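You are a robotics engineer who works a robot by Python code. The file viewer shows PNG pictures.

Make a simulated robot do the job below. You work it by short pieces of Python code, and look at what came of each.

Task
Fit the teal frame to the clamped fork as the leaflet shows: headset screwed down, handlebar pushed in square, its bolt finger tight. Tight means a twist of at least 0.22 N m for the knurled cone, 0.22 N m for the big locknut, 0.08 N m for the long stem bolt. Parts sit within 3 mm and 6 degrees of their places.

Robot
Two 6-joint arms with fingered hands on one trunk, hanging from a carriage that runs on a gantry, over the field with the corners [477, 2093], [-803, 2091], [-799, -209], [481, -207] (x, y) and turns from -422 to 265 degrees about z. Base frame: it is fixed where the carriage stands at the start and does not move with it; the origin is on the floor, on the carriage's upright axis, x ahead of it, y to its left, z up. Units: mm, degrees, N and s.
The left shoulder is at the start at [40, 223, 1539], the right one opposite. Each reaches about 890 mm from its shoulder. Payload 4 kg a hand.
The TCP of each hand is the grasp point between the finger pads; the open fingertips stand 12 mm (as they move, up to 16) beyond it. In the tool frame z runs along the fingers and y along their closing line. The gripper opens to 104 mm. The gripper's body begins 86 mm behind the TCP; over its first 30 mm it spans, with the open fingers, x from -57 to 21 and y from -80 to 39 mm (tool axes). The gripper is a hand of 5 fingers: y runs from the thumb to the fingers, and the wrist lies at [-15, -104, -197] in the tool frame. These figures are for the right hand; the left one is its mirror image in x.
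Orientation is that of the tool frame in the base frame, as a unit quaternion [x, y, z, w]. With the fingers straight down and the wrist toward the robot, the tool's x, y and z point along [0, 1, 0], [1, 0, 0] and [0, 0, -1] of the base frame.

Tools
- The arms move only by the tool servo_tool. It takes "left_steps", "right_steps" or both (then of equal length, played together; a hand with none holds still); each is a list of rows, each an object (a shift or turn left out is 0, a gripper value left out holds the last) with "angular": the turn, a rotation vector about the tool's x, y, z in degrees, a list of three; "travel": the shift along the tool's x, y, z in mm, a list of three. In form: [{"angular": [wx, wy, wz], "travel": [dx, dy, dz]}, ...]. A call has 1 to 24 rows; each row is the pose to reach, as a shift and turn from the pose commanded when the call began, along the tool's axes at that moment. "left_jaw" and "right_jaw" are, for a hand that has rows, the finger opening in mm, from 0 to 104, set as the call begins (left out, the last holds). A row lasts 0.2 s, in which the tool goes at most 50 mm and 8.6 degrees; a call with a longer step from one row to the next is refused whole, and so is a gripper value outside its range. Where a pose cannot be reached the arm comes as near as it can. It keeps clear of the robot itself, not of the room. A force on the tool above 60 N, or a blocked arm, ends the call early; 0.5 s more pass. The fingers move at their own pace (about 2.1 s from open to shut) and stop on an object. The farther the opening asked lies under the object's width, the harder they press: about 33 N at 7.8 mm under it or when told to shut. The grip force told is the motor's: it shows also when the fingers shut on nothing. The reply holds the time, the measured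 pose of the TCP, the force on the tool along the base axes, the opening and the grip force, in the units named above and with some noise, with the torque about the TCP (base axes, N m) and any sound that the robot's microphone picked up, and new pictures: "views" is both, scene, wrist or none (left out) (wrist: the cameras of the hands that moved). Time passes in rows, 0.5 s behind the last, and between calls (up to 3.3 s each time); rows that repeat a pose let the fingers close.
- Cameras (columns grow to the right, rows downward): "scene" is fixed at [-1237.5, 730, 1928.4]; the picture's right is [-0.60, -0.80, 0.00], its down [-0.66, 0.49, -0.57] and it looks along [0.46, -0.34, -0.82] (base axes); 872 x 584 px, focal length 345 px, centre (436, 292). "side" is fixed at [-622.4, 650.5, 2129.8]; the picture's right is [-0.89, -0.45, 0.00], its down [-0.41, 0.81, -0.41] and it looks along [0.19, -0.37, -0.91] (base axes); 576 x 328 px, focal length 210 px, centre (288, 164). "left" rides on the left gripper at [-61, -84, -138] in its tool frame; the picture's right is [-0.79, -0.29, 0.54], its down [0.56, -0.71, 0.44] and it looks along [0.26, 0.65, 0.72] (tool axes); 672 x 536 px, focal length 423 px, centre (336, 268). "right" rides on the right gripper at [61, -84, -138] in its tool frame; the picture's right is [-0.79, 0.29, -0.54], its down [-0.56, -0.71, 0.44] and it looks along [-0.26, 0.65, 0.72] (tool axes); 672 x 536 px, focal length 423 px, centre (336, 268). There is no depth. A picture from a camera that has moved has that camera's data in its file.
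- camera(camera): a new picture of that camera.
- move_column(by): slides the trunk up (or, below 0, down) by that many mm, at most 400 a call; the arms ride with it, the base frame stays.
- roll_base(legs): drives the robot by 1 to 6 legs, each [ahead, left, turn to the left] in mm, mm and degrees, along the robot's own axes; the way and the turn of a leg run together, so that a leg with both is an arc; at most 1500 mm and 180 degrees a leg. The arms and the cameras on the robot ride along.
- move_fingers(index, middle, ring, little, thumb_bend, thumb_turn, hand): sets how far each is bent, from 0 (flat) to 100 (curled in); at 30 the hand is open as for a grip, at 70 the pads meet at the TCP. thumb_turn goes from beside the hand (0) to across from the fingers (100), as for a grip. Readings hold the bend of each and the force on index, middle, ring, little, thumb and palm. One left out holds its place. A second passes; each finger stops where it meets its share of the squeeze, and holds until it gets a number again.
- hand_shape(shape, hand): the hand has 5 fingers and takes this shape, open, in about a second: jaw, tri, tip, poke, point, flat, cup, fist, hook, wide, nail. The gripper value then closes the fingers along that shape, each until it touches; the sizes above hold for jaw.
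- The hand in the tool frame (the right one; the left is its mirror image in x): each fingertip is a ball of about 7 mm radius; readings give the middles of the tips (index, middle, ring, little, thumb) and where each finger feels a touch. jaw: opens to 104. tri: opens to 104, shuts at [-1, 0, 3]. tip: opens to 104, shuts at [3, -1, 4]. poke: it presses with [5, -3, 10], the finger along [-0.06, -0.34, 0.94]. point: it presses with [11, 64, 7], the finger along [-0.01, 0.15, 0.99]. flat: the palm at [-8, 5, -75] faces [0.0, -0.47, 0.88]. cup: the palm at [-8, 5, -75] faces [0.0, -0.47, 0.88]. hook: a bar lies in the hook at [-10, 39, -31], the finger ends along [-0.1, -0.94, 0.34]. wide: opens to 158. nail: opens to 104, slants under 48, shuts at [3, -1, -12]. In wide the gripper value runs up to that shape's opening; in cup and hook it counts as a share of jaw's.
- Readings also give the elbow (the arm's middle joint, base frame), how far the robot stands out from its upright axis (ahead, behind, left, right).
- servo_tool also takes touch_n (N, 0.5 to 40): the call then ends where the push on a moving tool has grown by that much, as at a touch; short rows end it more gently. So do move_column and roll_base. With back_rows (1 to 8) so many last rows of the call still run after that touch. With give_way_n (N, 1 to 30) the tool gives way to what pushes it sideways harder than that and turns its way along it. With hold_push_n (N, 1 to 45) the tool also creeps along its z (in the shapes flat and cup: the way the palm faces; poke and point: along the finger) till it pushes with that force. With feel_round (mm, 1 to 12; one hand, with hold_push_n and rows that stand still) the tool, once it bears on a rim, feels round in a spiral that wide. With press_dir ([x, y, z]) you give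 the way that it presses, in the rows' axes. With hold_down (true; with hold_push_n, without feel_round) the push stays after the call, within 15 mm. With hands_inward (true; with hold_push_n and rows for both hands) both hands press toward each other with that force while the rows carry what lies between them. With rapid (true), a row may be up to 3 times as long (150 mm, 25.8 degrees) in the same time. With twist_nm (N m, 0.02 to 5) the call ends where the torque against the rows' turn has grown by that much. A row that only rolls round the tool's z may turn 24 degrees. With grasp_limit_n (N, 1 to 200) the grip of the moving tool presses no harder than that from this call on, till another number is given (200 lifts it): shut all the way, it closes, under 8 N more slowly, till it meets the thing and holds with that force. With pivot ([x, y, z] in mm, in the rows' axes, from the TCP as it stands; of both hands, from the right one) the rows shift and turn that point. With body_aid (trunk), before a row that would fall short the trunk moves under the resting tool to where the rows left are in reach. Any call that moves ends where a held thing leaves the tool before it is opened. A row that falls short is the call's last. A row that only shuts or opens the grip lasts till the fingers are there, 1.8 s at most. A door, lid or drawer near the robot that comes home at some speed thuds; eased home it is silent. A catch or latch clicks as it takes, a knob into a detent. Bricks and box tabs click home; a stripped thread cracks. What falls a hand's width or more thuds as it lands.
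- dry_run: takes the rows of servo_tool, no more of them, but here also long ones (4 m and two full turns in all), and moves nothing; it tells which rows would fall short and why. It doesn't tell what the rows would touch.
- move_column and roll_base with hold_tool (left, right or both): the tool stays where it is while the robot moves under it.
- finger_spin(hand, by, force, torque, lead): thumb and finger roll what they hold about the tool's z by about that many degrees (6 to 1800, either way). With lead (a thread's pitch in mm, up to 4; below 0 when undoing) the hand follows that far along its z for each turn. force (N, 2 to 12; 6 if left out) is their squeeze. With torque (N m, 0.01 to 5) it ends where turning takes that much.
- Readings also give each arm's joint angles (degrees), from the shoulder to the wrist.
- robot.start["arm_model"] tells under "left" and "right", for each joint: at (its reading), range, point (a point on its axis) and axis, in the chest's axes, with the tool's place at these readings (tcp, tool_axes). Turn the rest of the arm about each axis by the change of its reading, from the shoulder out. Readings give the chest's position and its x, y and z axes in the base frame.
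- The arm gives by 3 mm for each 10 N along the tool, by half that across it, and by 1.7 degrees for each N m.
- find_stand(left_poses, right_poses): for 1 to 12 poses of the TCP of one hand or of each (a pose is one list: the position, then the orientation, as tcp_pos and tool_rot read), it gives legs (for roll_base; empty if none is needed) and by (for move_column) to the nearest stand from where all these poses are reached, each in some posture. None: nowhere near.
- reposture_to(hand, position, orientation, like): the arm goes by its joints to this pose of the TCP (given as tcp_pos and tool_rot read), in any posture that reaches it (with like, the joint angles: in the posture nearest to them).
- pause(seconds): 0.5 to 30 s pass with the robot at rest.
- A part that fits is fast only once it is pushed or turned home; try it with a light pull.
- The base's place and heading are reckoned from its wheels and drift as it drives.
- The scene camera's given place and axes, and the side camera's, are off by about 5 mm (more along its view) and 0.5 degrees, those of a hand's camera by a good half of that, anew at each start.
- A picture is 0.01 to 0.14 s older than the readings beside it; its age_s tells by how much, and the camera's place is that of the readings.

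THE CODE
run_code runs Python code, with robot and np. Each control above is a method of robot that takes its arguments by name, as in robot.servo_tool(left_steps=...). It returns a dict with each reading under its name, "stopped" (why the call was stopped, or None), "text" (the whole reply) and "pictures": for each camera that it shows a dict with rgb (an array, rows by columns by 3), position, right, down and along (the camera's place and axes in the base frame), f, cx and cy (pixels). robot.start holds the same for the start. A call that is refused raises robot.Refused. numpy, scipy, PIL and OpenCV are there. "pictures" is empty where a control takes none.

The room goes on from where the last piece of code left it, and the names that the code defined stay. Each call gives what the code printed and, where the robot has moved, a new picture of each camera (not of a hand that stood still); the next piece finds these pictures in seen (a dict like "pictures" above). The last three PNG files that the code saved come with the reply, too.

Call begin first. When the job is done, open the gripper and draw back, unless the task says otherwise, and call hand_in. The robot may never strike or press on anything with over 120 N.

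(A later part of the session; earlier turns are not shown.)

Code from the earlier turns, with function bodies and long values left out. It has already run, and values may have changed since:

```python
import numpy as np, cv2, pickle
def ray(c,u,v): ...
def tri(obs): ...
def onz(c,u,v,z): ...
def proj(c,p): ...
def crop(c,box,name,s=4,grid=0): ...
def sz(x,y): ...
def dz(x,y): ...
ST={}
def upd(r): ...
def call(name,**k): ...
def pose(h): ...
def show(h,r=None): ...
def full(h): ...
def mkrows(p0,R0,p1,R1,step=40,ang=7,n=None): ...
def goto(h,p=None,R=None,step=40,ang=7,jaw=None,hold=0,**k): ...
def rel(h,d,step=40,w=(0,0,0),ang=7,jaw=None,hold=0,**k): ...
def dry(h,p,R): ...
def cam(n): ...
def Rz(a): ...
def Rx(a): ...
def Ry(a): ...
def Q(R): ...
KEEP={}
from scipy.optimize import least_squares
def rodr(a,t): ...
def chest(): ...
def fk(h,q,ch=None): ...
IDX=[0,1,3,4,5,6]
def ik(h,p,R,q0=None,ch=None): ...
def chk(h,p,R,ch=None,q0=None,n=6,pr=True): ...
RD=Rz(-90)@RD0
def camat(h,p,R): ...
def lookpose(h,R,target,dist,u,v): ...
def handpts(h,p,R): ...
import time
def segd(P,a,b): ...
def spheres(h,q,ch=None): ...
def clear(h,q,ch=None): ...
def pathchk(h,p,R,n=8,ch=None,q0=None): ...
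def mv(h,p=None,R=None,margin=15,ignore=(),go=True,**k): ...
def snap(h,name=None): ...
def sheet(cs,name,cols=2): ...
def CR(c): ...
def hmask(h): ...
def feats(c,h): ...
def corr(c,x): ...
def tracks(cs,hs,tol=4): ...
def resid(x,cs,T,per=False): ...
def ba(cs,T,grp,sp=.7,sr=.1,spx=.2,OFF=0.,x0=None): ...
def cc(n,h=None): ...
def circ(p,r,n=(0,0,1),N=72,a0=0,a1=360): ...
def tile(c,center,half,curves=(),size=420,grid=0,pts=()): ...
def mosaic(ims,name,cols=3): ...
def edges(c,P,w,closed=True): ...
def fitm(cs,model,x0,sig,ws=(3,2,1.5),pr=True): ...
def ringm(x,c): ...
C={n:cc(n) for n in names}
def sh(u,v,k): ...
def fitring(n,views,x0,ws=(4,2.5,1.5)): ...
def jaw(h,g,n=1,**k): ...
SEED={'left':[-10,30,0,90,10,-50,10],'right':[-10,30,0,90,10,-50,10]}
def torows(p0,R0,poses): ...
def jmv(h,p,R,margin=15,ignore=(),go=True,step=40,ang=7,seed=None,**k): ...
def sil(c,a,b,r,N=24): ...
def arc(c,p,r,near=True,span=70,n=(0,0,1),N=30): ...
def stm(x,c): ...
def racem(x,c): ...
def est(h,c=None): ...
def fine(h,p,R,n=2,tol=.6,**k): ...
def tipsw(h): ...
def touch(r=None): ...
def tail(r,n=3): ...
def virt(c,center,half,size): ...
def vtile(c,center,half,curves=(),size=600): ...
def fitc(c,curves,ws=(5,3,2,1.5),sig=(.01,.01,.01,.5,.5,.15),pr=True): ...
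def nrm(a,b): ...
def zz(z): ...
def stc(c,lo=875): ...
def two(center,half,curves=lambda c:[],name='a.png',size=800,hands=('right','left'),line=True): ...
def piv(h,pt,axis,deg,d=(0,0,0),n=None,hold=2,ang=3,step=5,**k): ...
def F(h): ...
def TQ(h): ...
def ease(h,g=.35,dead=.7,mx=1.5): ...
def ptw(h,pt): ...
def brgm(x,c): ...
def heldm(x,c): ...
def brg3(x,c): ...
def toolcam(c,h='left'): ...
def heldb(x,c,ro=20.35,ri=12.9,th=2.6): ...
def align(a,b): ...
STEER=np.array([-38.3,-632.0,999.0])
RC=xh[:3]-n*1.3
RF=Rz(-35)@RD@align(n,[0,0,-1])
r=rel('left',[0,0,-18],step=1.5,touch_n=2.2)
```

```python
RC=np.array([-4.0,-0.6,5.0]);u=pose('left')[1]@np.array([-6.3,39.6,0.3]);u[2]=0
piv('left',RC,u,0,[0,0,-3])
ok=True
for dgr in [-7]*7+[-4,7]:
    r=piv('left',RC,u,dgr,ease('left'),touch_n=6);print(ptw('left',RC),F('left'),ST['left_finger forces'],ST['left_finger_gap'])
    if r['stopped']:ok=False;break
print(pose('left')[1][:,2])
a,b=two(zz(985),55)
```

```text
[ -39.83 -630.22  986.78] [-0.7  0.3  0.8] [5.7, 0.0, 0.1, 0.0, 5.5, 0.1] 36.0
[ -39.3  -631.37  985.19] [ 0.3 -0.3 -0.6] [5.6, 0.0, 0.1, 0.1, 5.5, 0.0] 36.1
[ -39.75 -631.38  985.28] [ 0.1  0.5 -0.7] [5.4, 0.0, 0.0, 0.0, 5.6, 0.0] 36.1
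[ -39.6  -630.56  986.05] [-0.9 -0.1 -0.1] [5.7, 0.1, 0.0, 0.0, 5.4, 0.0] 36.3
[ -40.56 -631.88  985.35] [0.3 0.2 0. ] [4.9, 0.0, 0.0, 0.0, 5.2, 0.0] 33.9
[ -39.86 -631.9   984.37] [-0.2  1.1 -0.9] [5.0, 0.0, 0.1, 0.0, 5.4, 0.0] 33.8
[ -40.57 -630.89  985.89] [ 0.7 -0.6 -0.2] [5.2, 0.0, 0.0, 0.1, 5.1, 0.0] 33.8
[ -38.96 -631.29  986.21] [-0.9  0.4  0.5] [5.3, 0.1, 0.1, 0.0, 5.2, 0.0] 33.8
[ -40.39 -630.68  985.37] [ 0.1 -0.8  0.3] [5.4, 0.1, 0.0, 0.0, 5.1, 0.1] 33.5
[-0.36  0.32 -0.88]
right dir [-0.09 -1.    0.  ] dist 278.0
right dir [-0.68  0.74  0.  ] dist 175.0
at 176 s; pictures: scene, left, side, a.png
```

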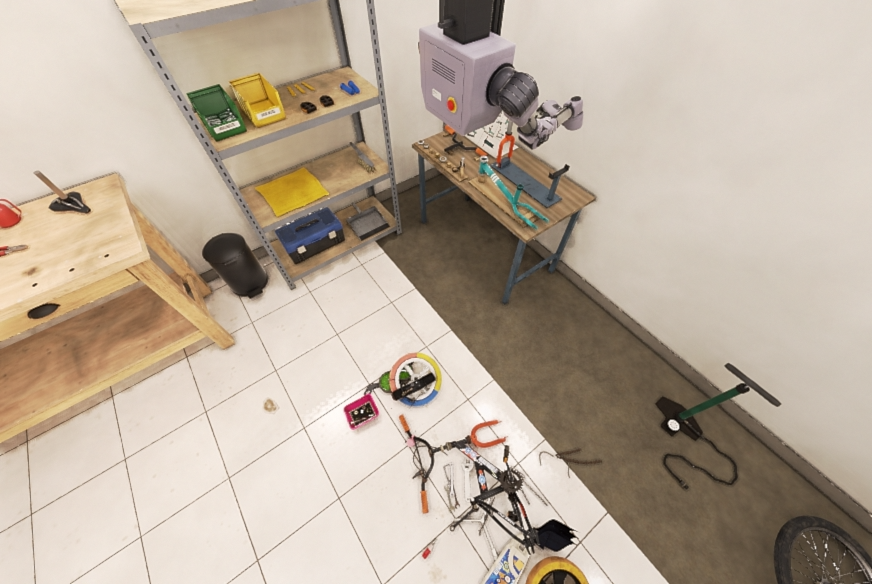

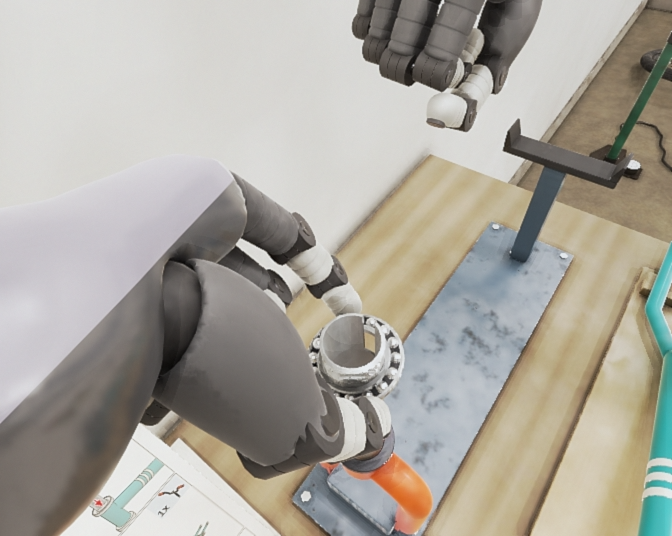

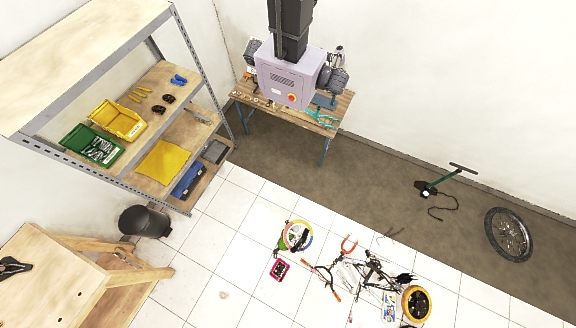

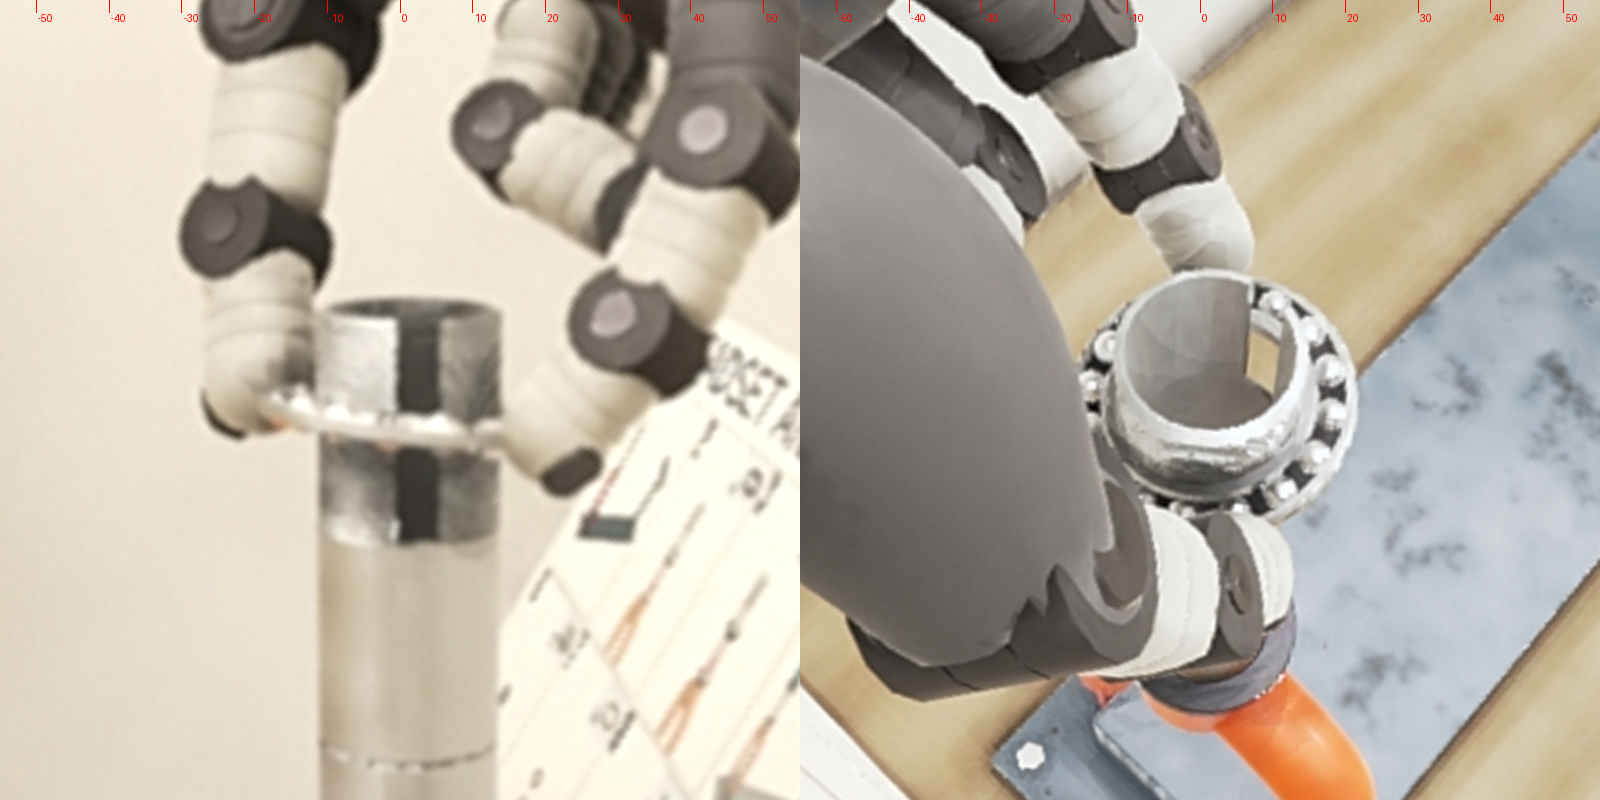

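```python
piv('left',RC,u,2,ease('left'))
while ptw('left',RC)[2]>880:
    dz_=max(-12,878-ptw('left',RC)[2])
    r=piv('left',RC,u,0,ease('left')+[0,0,dz_],step=4,touch_n=4);print(ptw('left',RC),F('left'),ST['left_finger forces'],ST['left_finger_gap'])
    if r['stopped']:break
a,b=two(zz(880),50)
```

```text
[ -39.69 -630.7   971.77] [-0.1 -0.4 -0.3] [4.9, 0.0, 0.0, 0.0, 5.1, 0.0] 34.5
[ -39.99 -631.1   961.87] [ 0.3 -0.2  0.6] [4.8, 0.0, 0.0, 0.0, 5.1, 0.0] 34.5
[ -40.59 -631.5   948.17] [-0.2  0.   1. ] [5.7, 0.0, 0.1, 0.0, 4.7, 0.1] 34.5
[ -38.59 -630.2   936.07] [-0.2 -0.8  0.2] [5.6, 0.0, 0.0, 0.0, 5.1, 0.1] 34.5
[ -39.3  -631.01  924.87] [0.1 0.3 0.9] [5.7, 0.1, 0.0, 0.0, 5.3, 0.1] 34.4
[ -37.89 -630.1   912.87] [-1.   0.3  0. ] [6.2, 0.1, 0.0, 0.1, 5.2, 0.1] 34.4
[ -40.19 -632.    901.17] [-1.1 -0.2  0.4] [5.2, 0.0, 0.0, 0.0, 5.0, 0.1] 34.2
[ -39.39 -631.    888.07] [-1.   0.  -0.2] [5.3, 0.0, 0.1, 0.0, 5.2, 0.0] 35.3
[ -41.09 -631.5   878.57] [-0.6  0.1 -0.2] [5.2, 0.0, 0.1, 0.1, 5.3, 0.0] 35.6
right dir [-0.09 -1.    0.  ] dist 315.0
right dir [-0.72  0.69  0.  ] dist 173.0
at 189 s; pictures: scene, left, side, a.png
```

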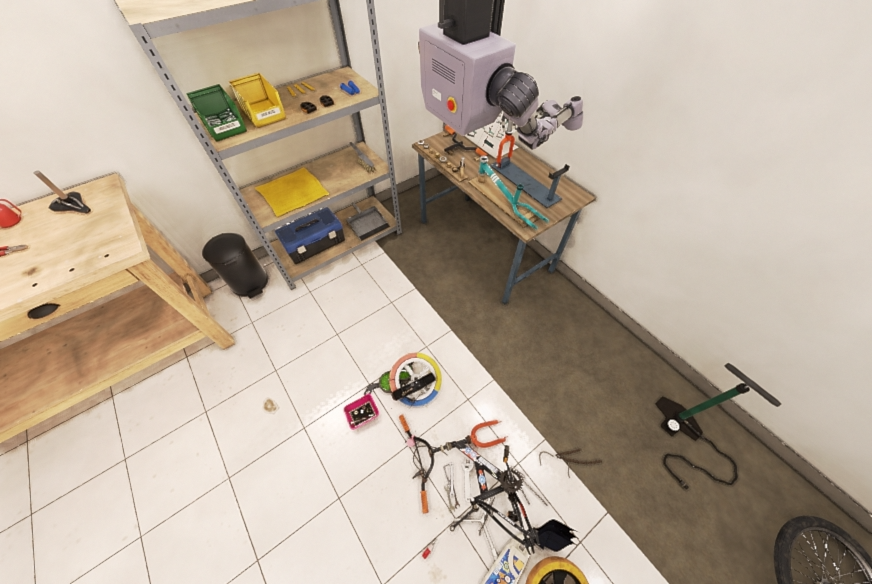

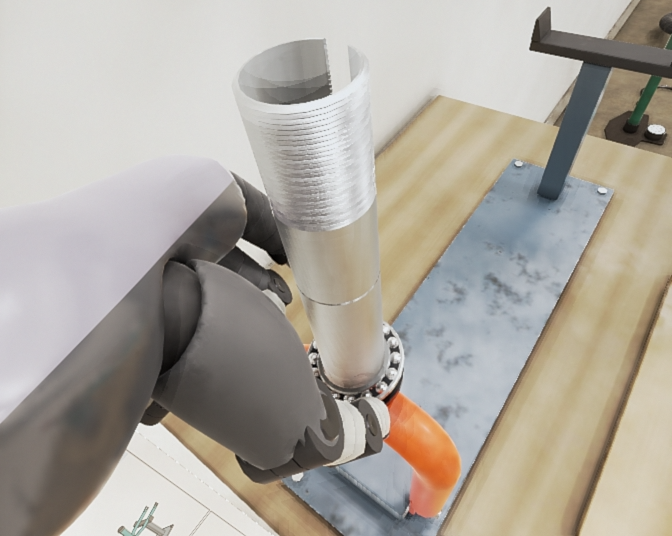

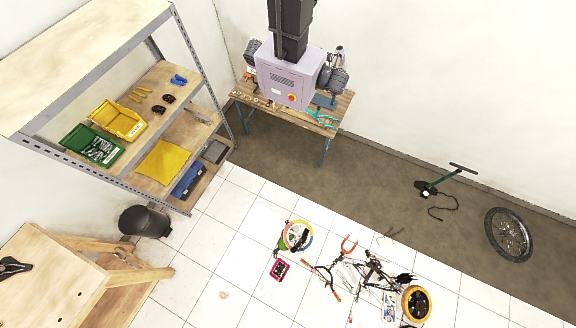

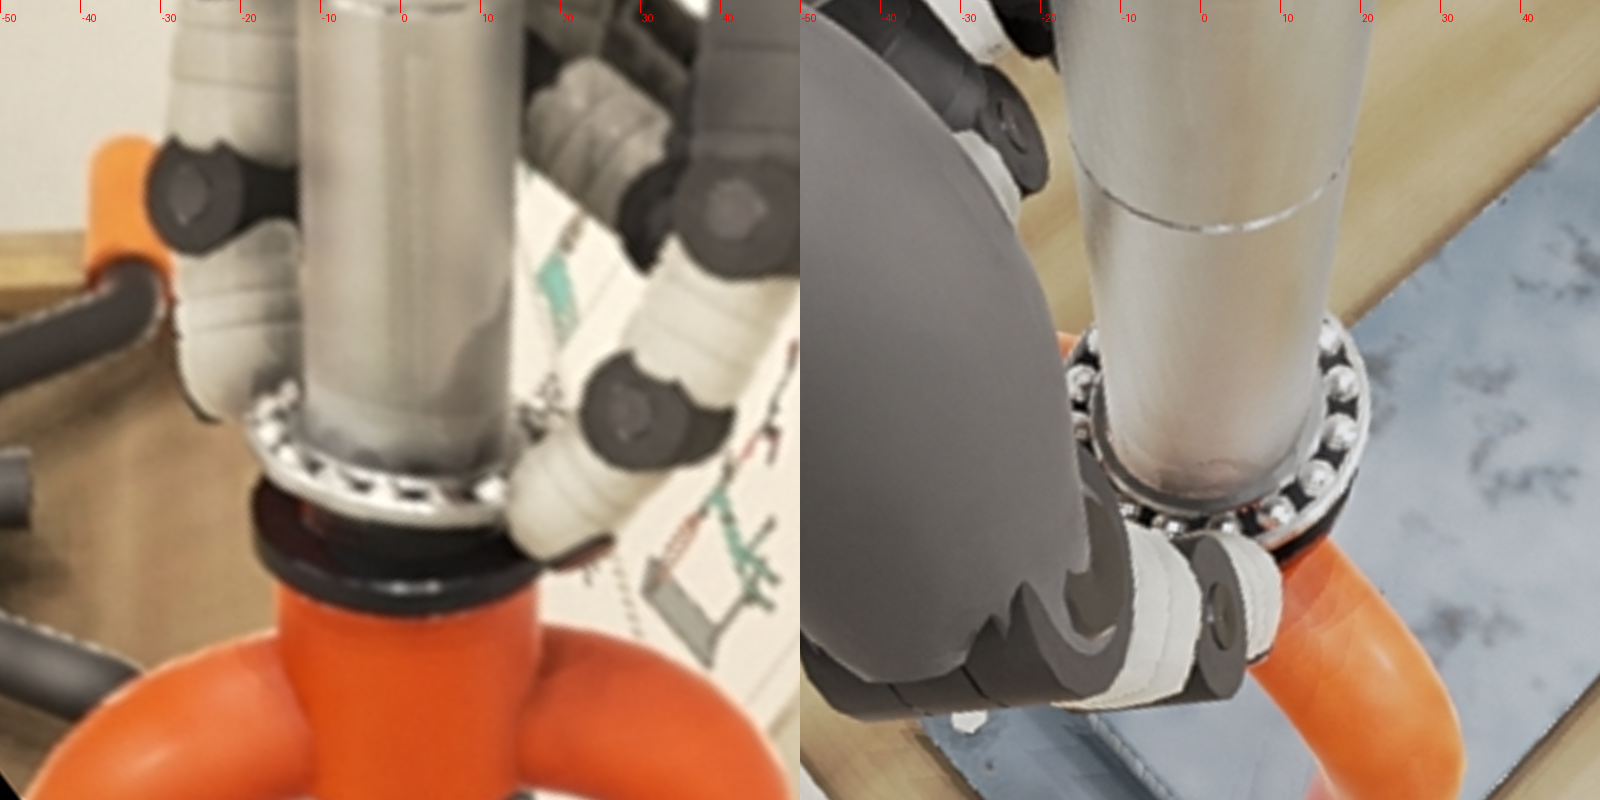

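```python
r=rel('left',[0,0,-2],step=1,touch_n=2.5)
r=jaw('left',60,4);show('left');print(tail(r))
R=pose('left')[1];out=R[:,0].copy();out[2]=0;out/=np.linalg.norm(out)
r=rel('left',out*45+[10,10,25],step=12,touch_n=5);show('left')
a,b=two(zz(875),50)
```

```text
left p [ -36.2 -635.3  880.2] F [ 0.  -0.4 -0.6] T [-0.01  0.01  0.01] gap 59.9 grip 0.1 ff [0.1, 0.0, 0.1, 0.0, 0.1, 0.0] stop None
["left joints allow a turn about the tool's z of: [40.0, -140.0]"]
left p [  11.9 -648.6  904.8] F [ 0.8 -0.6 -0.7] T [0.02 0.01 0.01] gap 59.9 grip 0.1 ff [0.0, 0.1, 0.0, 0.0, 0.1, 0.1] stop None
right dir [-0.09 -1.    0.  ] dist 318.0
right dir [-0.38  0.93  0.  ] dist 215.0
at 194 s; pictures: scene, left, side, a.png
```

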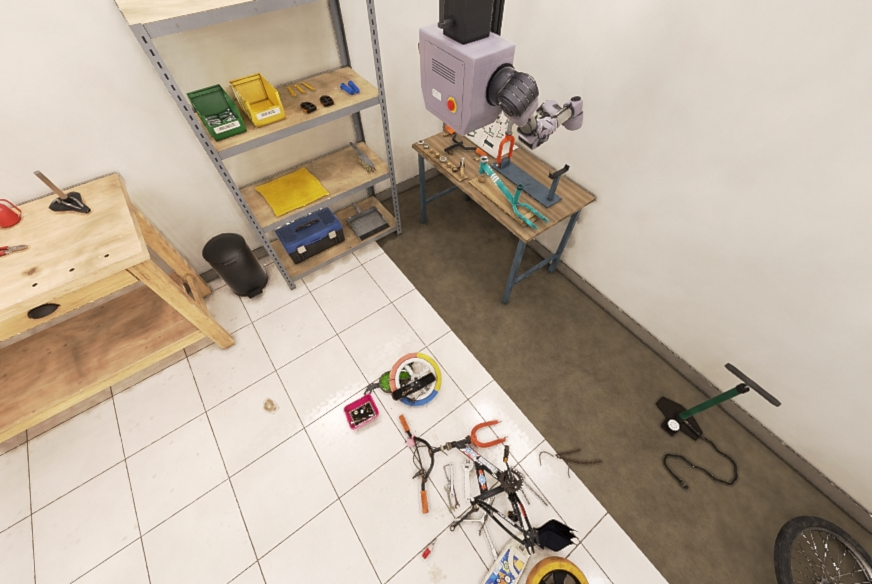

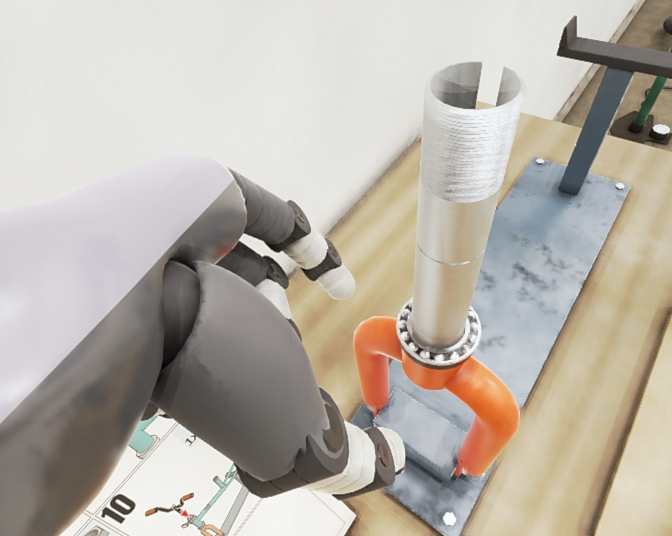

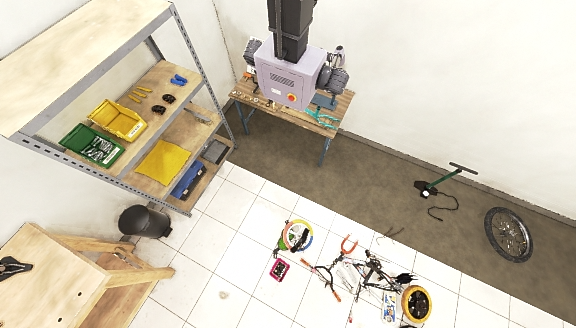

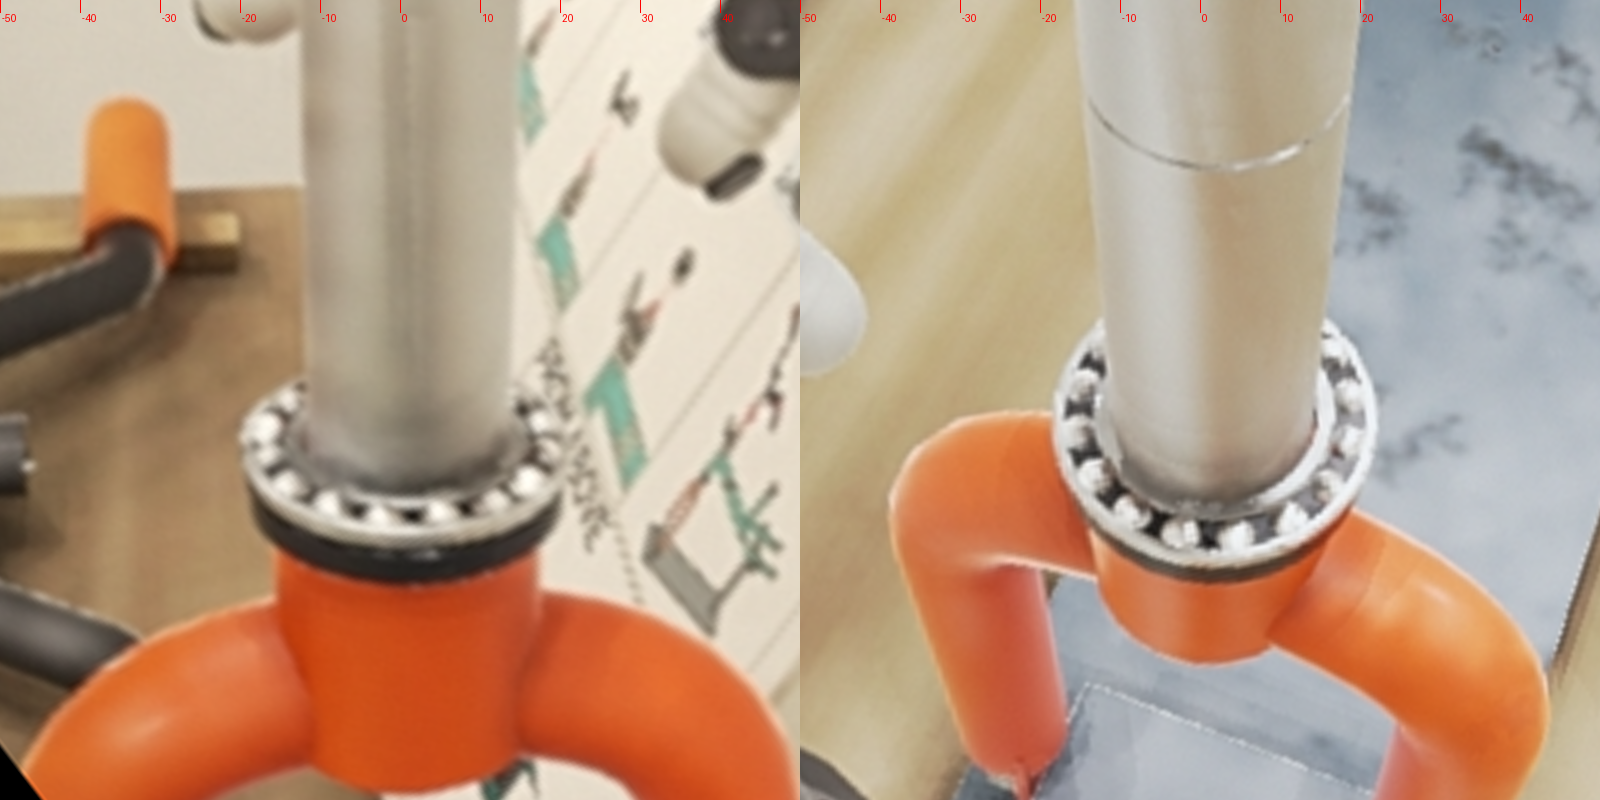

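```python
KEEP['s0']=snap('left')
rel('left',[50,20,40],step=20,touch_n=6)
R=Rz(-55)@RD@Rx(-5);p=lookpose('left',R,[-200,-440,770],450,500,250);print(p)
jmv('left',p,R);call('pause',seconds=.5);C['s1']=cc(snap('left','s1'))
R=Rz(20)@RD@Rx(10);p=lookpose('right',R,[-330,-440,740],380,170,300);print(p)
jmv('right',[-420,-640,1040],Rz(45)@RD@Rx(-20))
jmv('right',p,R);call('pause',seconds=.5);C['s2']=cc(snap('right','s2'))
R=Rz(55)@RD@Rx(-10);p=lookpose('right',R,[-230,-440,760],420,170,230);print(p)
jmv('right',p,R);call('pause',seconds=.5);C['s3']=cc(snap('right','s3'))
sheet([KEEP[n] for n in('s1','s2','s3')],'a.png')
```

```text
[  -5.31 -414.84  998.72]
[-407.09 -417.52  953.92]
Traceback (most recent call last):
  File "code61", line 8, in <module>
    jmv('right',p,R);call('pause',seconds=.5);C['s2']=cc(snap('right','s2'))
    ~~~^^^^^^^^^^^^^
RuntimeError: no ik [-13.56 -22.     0.   133.54  -2.16 -96.85 -30.81] 25.04175203371575
at 202 s; pictures: scene, right, left, side
```

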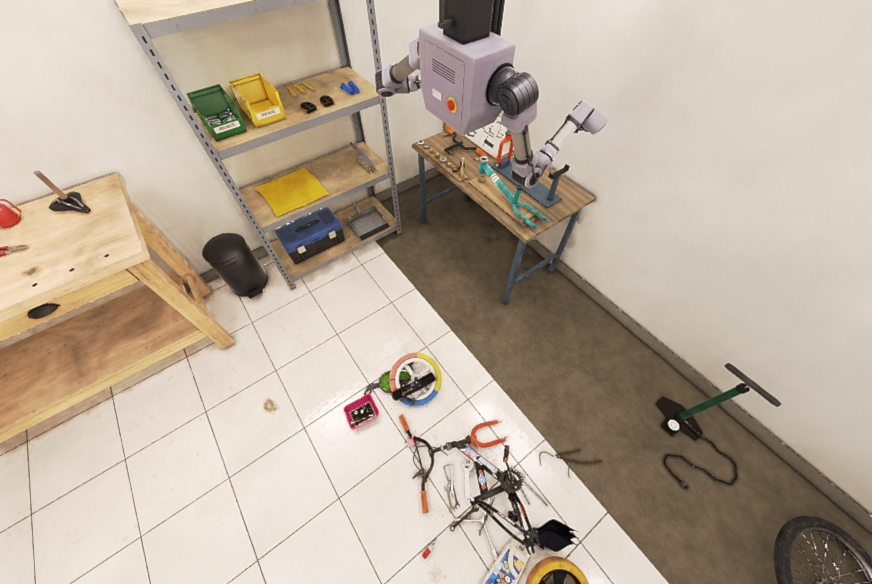

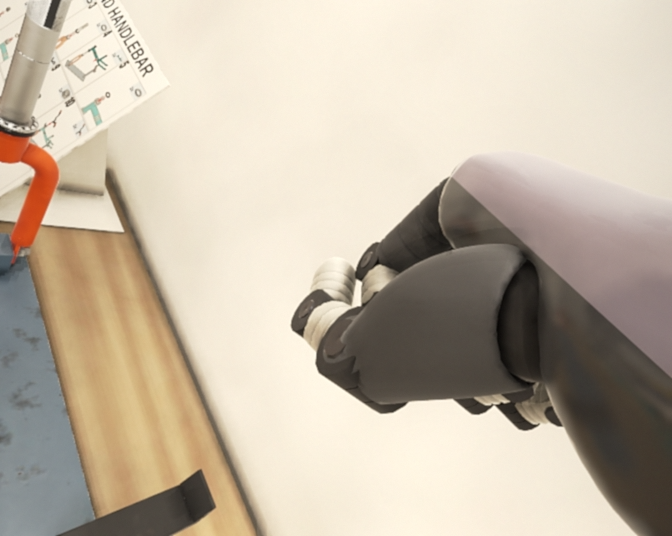

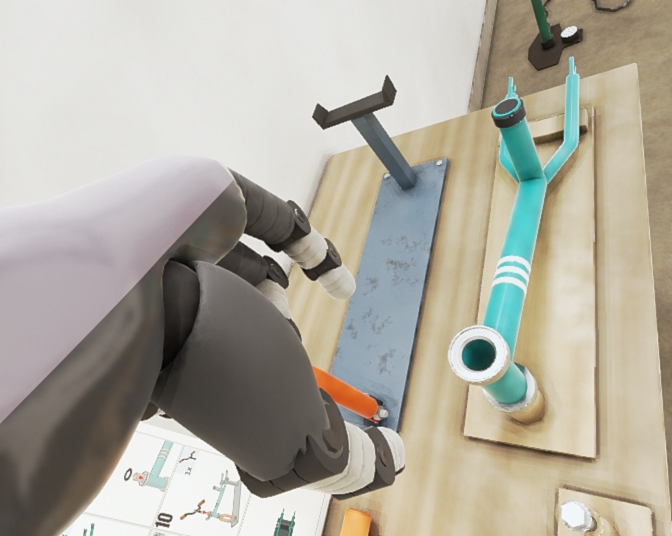

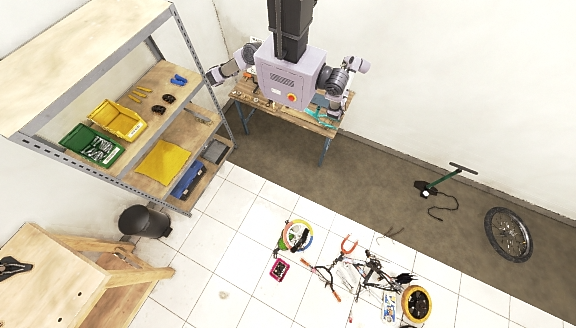

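```python
c0,C0=chest()
RL=Rz(-35)@RD@Rx(-25);PL=lookpose('left',RL,zz(990),270,480,200);print(PL,camat('left',PL,RL)['position'])
for bx,by,bz in[(-260,-100,1380),(-120,-100,1380),(-80,-100,1380),(-80,-100,1450)]:
    ch=(np.array([bx,by,bz]),C0);print(bx,by,bz)
    for h,p,R in[('left',PL,RL),('right',[-250,-440,740],RD@Ry(-12)),('right',[-250,-440,740],RD@Ry(12)),('right',[-212,-632,1010],RD@Ry(12)),('right',[-212,-632,880],RD@Ry(12)),('right',[-250,-440,1020],RD@Ry(12))]:
        q,e=ik(h,np.array(p,float),R,SEED[h],ch);m=clear(h,q,ch);print('  ',h,p,R[:,2],q.round(0),round(e),{k:(round(v[0]),v[1]) for k,v in m.items() if v[0]<45})
```

```text
[  93.5  -594.59 1019.91] [ 120.47 -449.43 1109.84]
-260 -100 1380
   left [  93.5  -594.59 1019.91] [-0.24 -0.35 -0.91] [ -9.  52.   0. 114.  75. -37. -27.] 0 {}
   right [-250, -440, 740] [-0.21 -0.   -0.98] [-16. -22.   0.  82.  11. -29. -31.] 104 {'tube': (-2, 4), 'seat': (-55, 5)}
   right [-250, -440, 740] [ 0.21  0.   -0.98] [-16. -22.   0.  86.  18. -36. -23.] 52 {'tube': (-2, 4), 'seat': (-49, 5)}
   right [-212, -632, 1010] [ 0.21  0.   -0.98] [ 23. -22.   0.  91.  12. -84.   3.] 93 {}
   right [-212, -632, 880] [ 0.21  0.   -0.98] [ 17. -22.   0.  74.   8. -59.  -2.] 70 {}
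   right [-250, -440, 1020] [ 0.21  0.   -0.98] [-12. -22.   0. 135.  24. -94.  -5.] 115 {}
-120 -100 1380
   left [  93.5  -594.59 1019.91] [-0.24 -0.35 -0.91] [ -3.  15.   0. 124.  43. -63. -24.] 0 {}
   right [-250, -440, 740] [-0.21 -0.   -0.98] [-21. -22.   0.  79. -60. -22.  30.] 16 {'tube': (-5, 4), 'seat': (38, 5)}
   right [-250, -440, 740] [ 0.21  0.   -0.98] [-20. -16.   0.  95.   1. -38.  -8.] 0 {'tube': (-2, 4), 'seat': (5, 5)}
   right [-212, -632, 1010] [ 0.21  0.   -0.98] [ 16. -22.   0. 106.  -6. -86.   0.] 18 {}
   right [-212, -632, 880] [ 0.21  0.   -0.98] [  8. -21.   0.  90. -10. -61.   2.] 0 {}
   right [-250, -440, 1020] [ 0.21  0.   -0.98] [-12. -22.   0. 143.   3. -97.  -8.] 33 {}
-80 -100 1380
   left [  93.5  -594.59 1019.91] [-0.24 -0.35 -0.91] [ -1.   4.   0. 125.  35. -69. -29.] 0 {}
   right [-250, -440, 740] [-0.21 -0.   -0.98] [-21. -20.   0.  86. -42. -30.  12.] 0 {'tube': (-6, 4)}
   right [-250, -440, 740] [ 0.21  0.   -0.98] [-21. -10.   0.  96.   7. -39.  -6.] 0 {'tube': (-2, 4), 'seat': (5, 5)}
   right [-212, -632, 1010] [ 0.21  0.   -0.98] [ 15. -21.   0. 108.  -9. -85.   0.] 0 {}
   right [-212, -632, 880] [ 0.21  0.   -0.98] [  8. -16.   0.  92.  -4. -63.   2.] 0 {}
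   right [-250, -440, 1020] [ 0.21  0.   -0.98] [-12. -22.   0. 143.  -3. -96.  -9.] 11 {}
-80 -100 1450
   left [  93.5  -594.59 1019.91] [-0.24 -0.35 -0.91] [ -4.   3.   0. 115.  38. -59. -37.] 0 {}
   right [-250, -440, 740] [-0.21 -0.   -0.98] [-15. -14.   0.  65. -62. -20.  42.] 0 {'tube': (-6, 4)}
   right [-250, -440, 740] [ 0.21  0.   -0.98] [-15.  -8.   0.  78.  11. -27.  -9.] 0 {'tube': (-2, 4), 'seat': (5, 5)}
   right [-212, -632, 1010] [ 0.21  0.   -0.98] [ 10. -18.   0. 101.  -7. -73.   1.] 0 {}
   right [-212, -632, 880] [ 0.21  0.   -0.98] [  8. -13.   0.  79.  -2. -50.   2.] 0 {}
   right [-250, -440, 1020] [ 0.21  0.   -0.98] [-20. -22.   0. 135.  -2. -79. -11.] 1 {}
at 202 s; pictures: none, as the robot has not moved
```

```python
for bx,by,bz,hd in[(-260,-100,1400,-55),(-200,-100,1400,-60),(-160,-100,1400,-65),(-200,-150,1400,-55),(-120,-120,1400,-70)]:
    ch=(np.array([bx,by,bz]),Rz(hd));print(bx,by,bz,hd)
    for h,p,R in[('left',PL,RL),('right',[-250,-440,740],RD@Ry(10)),('right',[-212,-632,1030],RD@Ry(10)),('right',[-212,-632,880],RD@Ry(10)),('right',[-250,-480,1000],RD@Ry(10))]:
        q,e=ik(h,np.array(p,float),R,SEED[h],ch);m=clear(h,q,ch);print('  ',h,np.array(p).round(0),q.round(0),round(e),{k:(round(v[0]),v[1]) for k,v in m.items() if v[0]<45})
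```

```text
-260 -100 1400 -55
   left [  94. -595. 1020.] [ 31. -10.   0.  78.  46. -81. -62.] 0 {}
   right [-250 -440  740] [-29. -15.   0.  85. -51. -25.  68.] 0 {'tube': (-3, 4), 'seat': (9, 5)}
   right [-212 -632 1030] [  4. -10.   0. 121. -22. -87.  29.] 0 {}
   right [-212 -632  880] [ -5.  -7.   0. 100. -21. -60.  40.] 0 {}
   right [-250 -480 1000] [-23. -22.   0. 140. -18. -79.  19.] 28 {}
-200 -100 1400 -60
   left [  94. -595. 1020.] [ 23. -13.   0.  91.  41. -81. -57.] 0 {}
   right [-250 -440  740] [-31. -11.   0.  89. -39. -24.  55.] 0 {'tube': (-3, 4), 'seat': (9, 5)}
   right [-212 -632 1030] [  2.  -5.   0. 124. -15. -88.  27.] 0 {}
   right [-212 -632  880] [ -6.  -3.   0. 103. -15. -60.  35.] 0 {}
   right [-250 -480 1000] [-26. -22.   0. 142. -18. -76.  14.] 9 {}
-160 -100 1400 -65
   left [  94. -595. 1020.] [ 17. -14.   0.  99.  37. -81. -54.] 0 {}
   right [-250 -440  740] [-31.  -9.   0.  91. -27. -24.  42.] 0 {'tube': (-3, 4), 'seat': (9, 5)}
   right [-212 -632 1030] [  2.  -4.   0. 124. -10. -89.  24.] 0 {}
   right [-212 -632  880] [ -6.  -2.   0. 103. -11. -60.  30.] 0 {}
   right [-250 -480 1000] [-26. -20.   0. 143. -16. -76.  11.] 0 {}
-200 -150 1400 -55
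   left [  94. -595. 1020.] [ 18. -17.   0.  97.  39. -87. -60.] 0 {}
   right [-250 -440  740] [-39. -12.   0.  89. -58. -19.  79.] 0 {'tube': (-3, 4), 'seat': (9, 5)}
   right [-212 -632 1030] [ -9.  -7.   0. 134. -18. -89.  30.] 0 {}
   right [-212 -632  880] [-17.  -4.   0. 112. -18. -59.  41.] 0 {}
   right [-250 -480 1000] [-38. -22.   0. 143. -17. -65.  20.] 36 {}
-120 -120 1400 -70
   left [  94. -595. 1020.] [ 10. -15.   0. 109.  34. -81. -51.] 0 {}
   right [-250 -440  740] [-33.  -7.   0.  94. -17. -24.  31.] 0 {'tube': (-3, 4), 'seat': (9, 5)}
   right [-212 -632 1030] [  1.  -4.   0. 126.  -8. -89.  19.] 0 {}
   right [-212 -632  880] [ -7.  -3.   0. 105.  -7. -60.  24.] 0 {}
   right [-250 -480 1000] [-28. -17.   0. 143. -13. -76.   9.] 10 {}
at 202 s; pictures: none, as the robot has not moved
```

```python
jmv('left',[30,-470,1050],Rz(-30)@RD@Rx(-15));full('left')
jmv('right',[-570,-500,1050],Rz(-10)@RD);full('right')
def basechk(x,y,hd,z=None):
    ch=(np.array([x,y,z or chest()[0][2]]),Rz(hd))
    for h in('left','right'):
        q=ST[h+'_joint angles'];print(h,fk(h,q,ch)[0].round(0),{k:(round(v[0]),v[1]) for k,v in clear(h,q,ch).items() if v[0]<90})
for s in[(-160,-100,-90),(-160,-100,-78),(-160,-100,-65)]: basechk(*s)
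```

```text
Traceback (most recent call last):
  File "code64", line 2, in <module>
    jmv('left',[30,-470,1050],Rz(-30)@RD@Rx(-15));full('left')
    ~~~^^^^^^^^^^^^^^^^^^^^^^^^^^^^^^^^^^^^^^^^^^
RuntimeError: no ik [-43.09  72.84   0.   138.86  12.29 -27.4   43.2 ] 3.204467869103364
at 202 s; pictures: none, as the robot has not moved
```

```python
jmv('left',[30,-490,1000],Rz(-10)@RD@Rx(0));full('left')
jmv('right',[-560,-500,1030],Rz(0)@RD);full('right')
def basechk(x,y,hd,z=None):
    ch=(np.array([x,y,z or chest()[0][2]]),Rz(hd))
    for h in('left','right'):
        q=ST[h+'_joint angles'];print(h,fk(h,q,ch)[0].round(0),{k:(round(v[0]),v[1]) for k,v in clear(h,q,ch).items() if v[0]<90})
for s in[(-160,-100,-90),(-160,-100,-78),(-160,-100,-65)]: basechk(*s)
```

```text
left p [  28.2 -491.4 1001.9] F [ 0.5  0.9 -0.7] T [-0.04  0.   -0.02] gap 59.9 grip 0.0 ff [0.1, 0.0, 0.0, 0.0, 0.0, 0.0] stop None
  axes x [ 0.98 -0.18 -0.  ] y [-0.18 -0.98  0.  ] z [-0.  0. -1.] q [-10.4, 15.6, 0.0, 135.9, 16.7, -86.7, 3.1] elbow [57.0, -111.2, 1050.4]
  tips [[-9.2, 35.6, 3.9], [10.2, -4.3, -47.1], [26.1, -6.9, -55.9], [42.0, -9.9, -62.1], [0.3, -38.0, 2.7]] bend [48.0, 93.0, 95.0, 96.0, 46.0, 100.0]
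right p [-562.5 -500.  1028.4] F [-0.8 -0.1  0. ] T [-0.03 -0.02  0.02] gap 0.1 grip 0.1 ff [0.0, 0.1, 0.0, 0.0, 0.0, 0.0] stop None
  axes x [ 1.   -0.   -0.01] y [ 0. -1.  0.] z [-0.01 -0.   -1.  ] q [-6.0, 13.0, 0.0, 137.0, 9.3, -93.0, 9.2] elbow [-561.5, -132.7, 1046.7]
  tips [[6.9, -5.1, -56.4], [-10.1, -7.4, -58.0], [-26.2, -10.5, -61.2], [-42.2, -11.2, -66.5], [20.5, 18.4, -19.1]] bend [99.0, 100.0, 100.0, 100.0, 86.0, 85.0]
left [ 129. -491. 1003.] {}
right [-462. -501. 1030.] {}
left [ 204. -422. 1003.] {}
right [-372. -555. 1030.] {}
left [ 267. -332. 1003.] {}
right [-264. -591. 1030.] {}
at 206 s; pictures: scene, right, left, side
```

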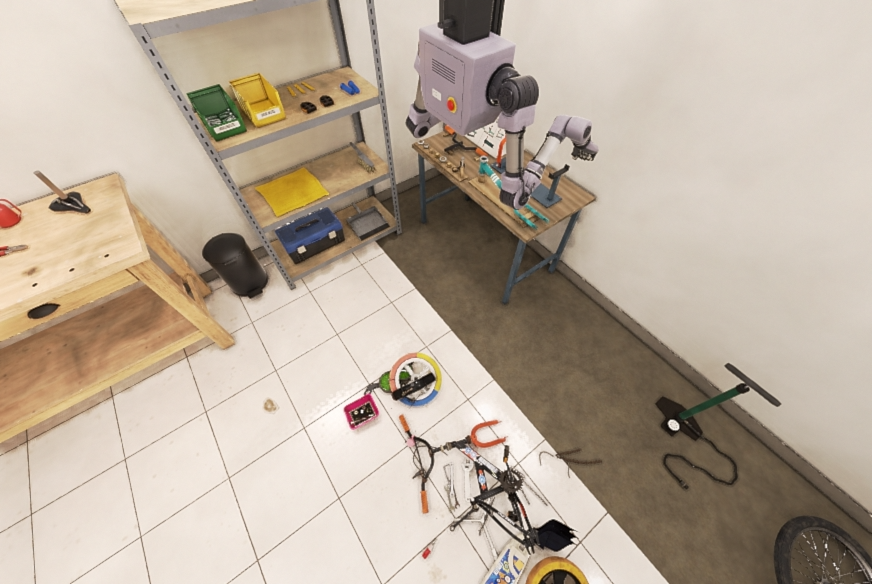

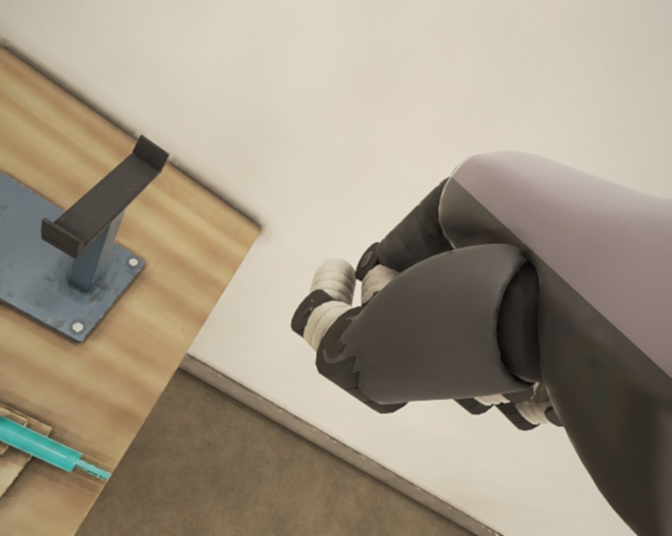

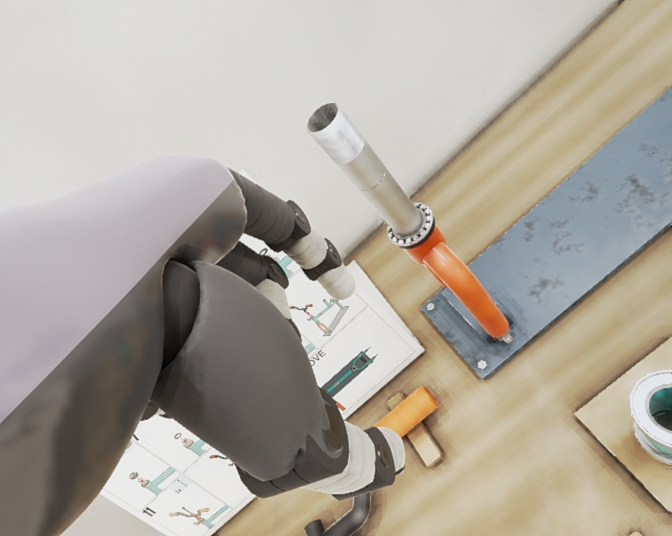

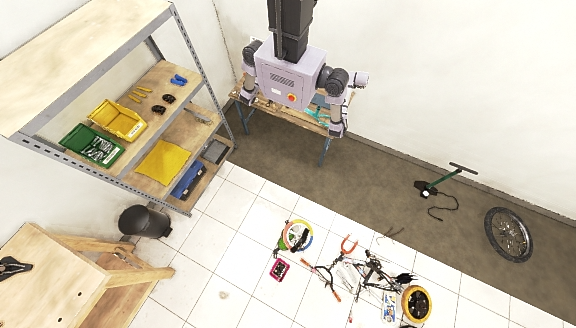

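```python
C['s2']=cc(snap('right','s2'));C['s3']=cc(snap('left','s3'))
r=call('roll_base',legs=[[0,100,0],[0,0,25]]);print(r['stopped'],r['robot x, y, heading'],r['chest position']);full('left');full('right')
for h,R,t,d,u_,v_ in [('right',Rz(0)@RD@Rx(10),[-330,-440,740],380,170,300),('right',Rz(25)@RD@Rx(-10),[-200,-440,760],380,170,300),('right',Rz(45)@RD@Rx(-5),[-200,-440,760],380,170,250),('left',Rz(-45)@RD@Rx(-20),[-150,-440,770],400,500,280),('left',Rz(-30)@RD@Rx(-25),zz(990),300,520,200)]:
    p=lookpose(h,R,t,d,u_,v_)
    try: jmv(h,p,R,go=False)
    except Exception as e:print(e)
```

```text
None [-160.9, -97.2, -65.9] [-160.3, -99.9, 1381.1]
left p [ 265.8 -335.8 1001.4] F [ 0.4  0.2 -0.1] T [ 0.02  0.   -0.02] gap 59.9 grip 0.0 ff [0.1, 0.0, 0.0, 0.0, 0.1, 0.1] stop None
  axes x [ 0.97  0.25 -0.  ] y [ 0.25 -0.97  0.  ] z [-0. -0. -1.] q [-10.5, 15.8, 0.0, 136.0, 16.8, -86.6, 3.1] elbow [132.9, 22.3, 1050.1]
  tips [[-9.2, 35.6, 3.9], [10.2, -4.3, -47.1], [26.1, -6.9, -55.9], [42.0, -9.9, -62.1], [0.3, -38.0, 2.7]] bend [48.0, 93.0, 95.0, 96.0, 46.0, 100.0]
right p [-269.1 -589.9 1028.8] F [0.2 0.1 0.3] T [0.   0.   0.02] gap 0.1 grip 0.1 ff [0.0, 0.1, 0.0, 0.0, 0.1, 0.0] stop None
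  axes x [ 0.91  0.42 -0.  ] y [ 0.42 -0.91  0.  ] z [-0. -0. -1.] q [-5.9, 13.1, 0.0, 137.0, 9.4, -93.2, 9.1] elbow [-416.4, -257.3, 1043.3]
  tips [[6.9, -5.1, -56.4], [-10.1, -7.4, -58.0], [-26.2, -10.5, -61.2], [-42.2, -11.2, -66.5], [20.5, 18.4, -19.1]] bend [99.0, 100.0, 100.0, 100.0, 86.0, 85.0]
no ik [-65.    35.28   0.   143.   -10.92 -56.18  64.02] 19.229954996519464
no ik [-64.02  -8.89   0.   143.     8.19 -30.05 -14.99] 15.637130876211069
no ik [-65.    41.56   0.   138.2    0.56 -28.32  23.71] 2.0143548689623954
jmv left [  25. -368.  932.] q [-18. -14.   0. 128.  41. -92. -67.] {} left hand would fall short: row 9, 10 (row 9: the arm would meet the robot's body; short by 5.0 mm and 1.0 degrees; another posture of the arm reaches the last pose; with body_aid the robot looks for a place from which the rows are in reach) zmin 930
jmv left [ 118. -579. 1045.] q [ 17. -12.   0. 108.  36. -84. -45.] {} left hand would fall short: row 8 (row 8: the arm would meet the robot's body; short by 16.0 mm and 3.0 degrees; another posture of the arm reaches the last pose; with body_aid the robot looks for a place from which the rows are in reach) zmin 991
at 209 s; pictures: scene, right, left, side
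```

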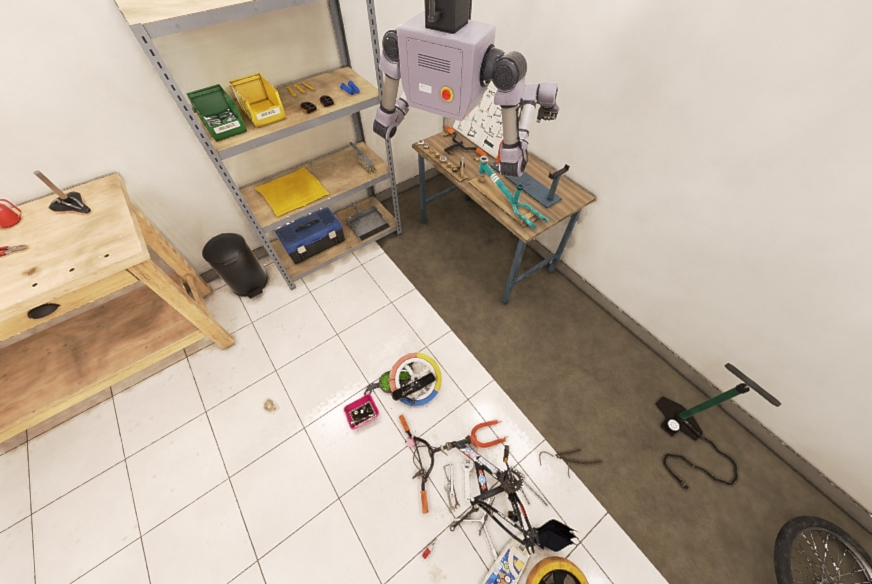

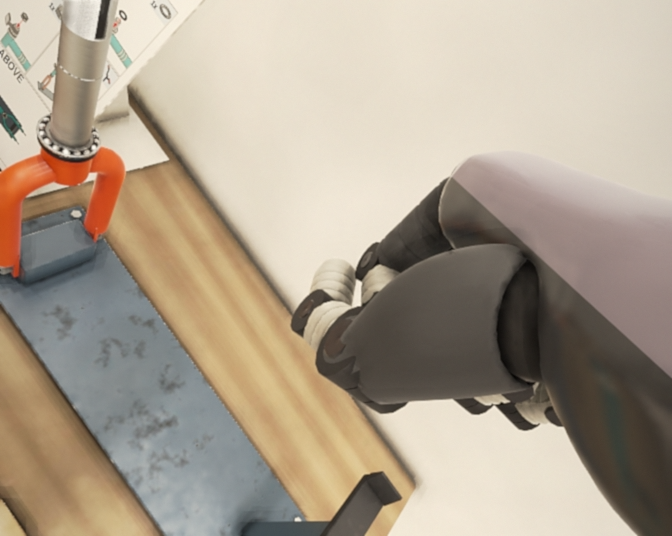

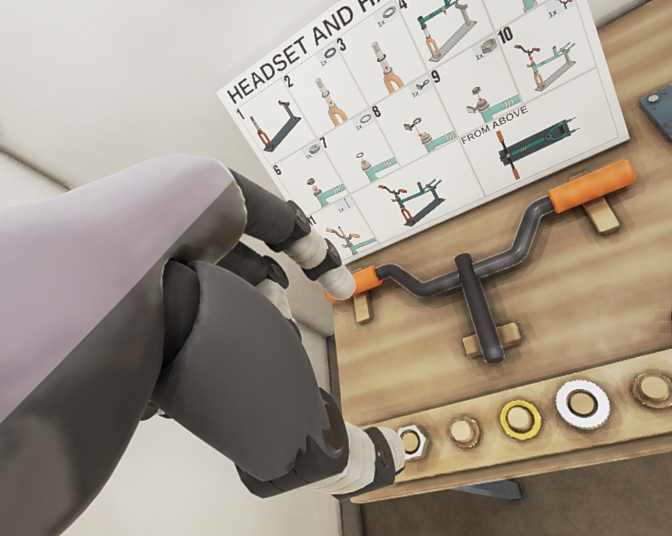

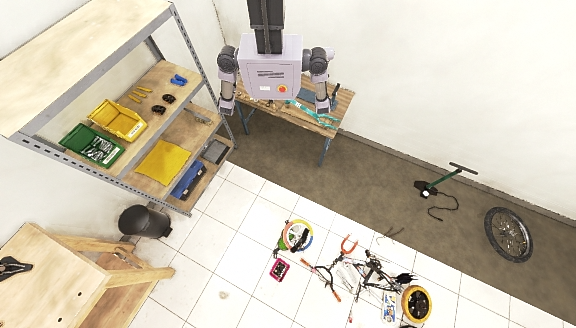

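```python
lib12=r'''
def findview(h,target,camwant,box=None,ch=None,marg=35,q1min=-7,extra=(),tries=6):
    target=np.array(target,float);camwant=np.array(camwant,float);ch=ch or chest();best=None
    box=box or ((440,620,90,400) if h=='left' else (50,230,90,400))
    lo=np.array([-60,q1min,15,-120,-108,-150]);hi=np.array([100,70,138,120,-18,150]);rng=np.random.default_rng(0)
    def f(x):
        q=np.zeros(7);q[IDX]=x;p,R,_=fk(h,q,ch);c=camat(h,p,R);o=list((c['position']-camwant)*.1)
        for t in (target,)+tuple(extra):
            d=np.array(t)-c['position'];z=d@c['along'];a=np.degrees(np.arctan2(d@c['right'],z));b=np.degrees(np.arctan2(d@c['down'],z))
            A=np.degrees(np.arctan((np.array(box[:2])-336)/423));B=np.degrees(np.arctan((np.array(box[2:])-268)/423))
            o+=[3*(a-np.clip(a,*A)),3*(b-np.clip(b,*B)),.05*(a-A.mean()),.05*(b-B.mean())]
        o+=[max(0,marg-v[0])*.5 for v in clear(h,q,ch).values()]
        o+=list((x-np.array(ST[h+'_joint angles'])[IDX])*.01)
        return np.array(o)
    for i in range(tries):
        x0=np.clip(np.array(ST[h+'_joint angles'] if i==0 else SEED[h])[IDX]+(rng.normal(size=6)*25 if i>1 else 0),lo+1,hi-1)
        s=least_squares(f,x0,bounds=(lo,hi),max_nfev=30)
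        if best is None or s.cost<best.cost:best=s
    q=np.zeros(7);q[IDX]=best.x;p,R,_=fk(h,q,ch);c=camat(h,p,R);print('view',h,'q',q.round(0),'cam',c['position'].round(0),'uv',proj(c,target).round(0),'tcp',p.round(0),'z',R[:,2])
    return p,R,list(q)
'''
open('lib12.py','w').write(lib12);exec(lib12)
C['t0']=cc(snap('right','t0'));C['t1']=cc(snap('left','t1'))
r=call('move_column',by=70,hold_tool='both');print(r['stopped'],r['chest position'])
t=time.time()
V1=findview('right',[-330,-440,740],[-330,-330,1080],tries=2)
V2=findview('right',[-180,-440,760],[-350,-620,1000],tries=2)
V3=findview('left',[-150,-440,770],[50,-250,950],tries=2);print(time.time()-t)
```

```text
None [-159.6, -99.7, 1448.3]
view right q [-43.   9.   0. 132.  -8. -68.  -2.] cam [-330. -330. 1080.] uv [157. 247.] tcp [-391. -421.  946.] z [-0.37  0.09 -0.93]
view right q [  8.  26.   0.  69.  64. -75. -13.] cam [-345. -610. 1020.] uv [ 51. 400.] tcp [-298. -609.  854.] z [ 0.31  0.6  -0.74]
view left q [-25.  -7.   0.  91.  57. -64.  24.] cam [  51. -249.  949.] uv [452. 218.] tcp [ -68. -286.  829.] z [-0.97 -0.21 -0.13]
2.7507150173187256
at 210 s; pictures: scene, side
```

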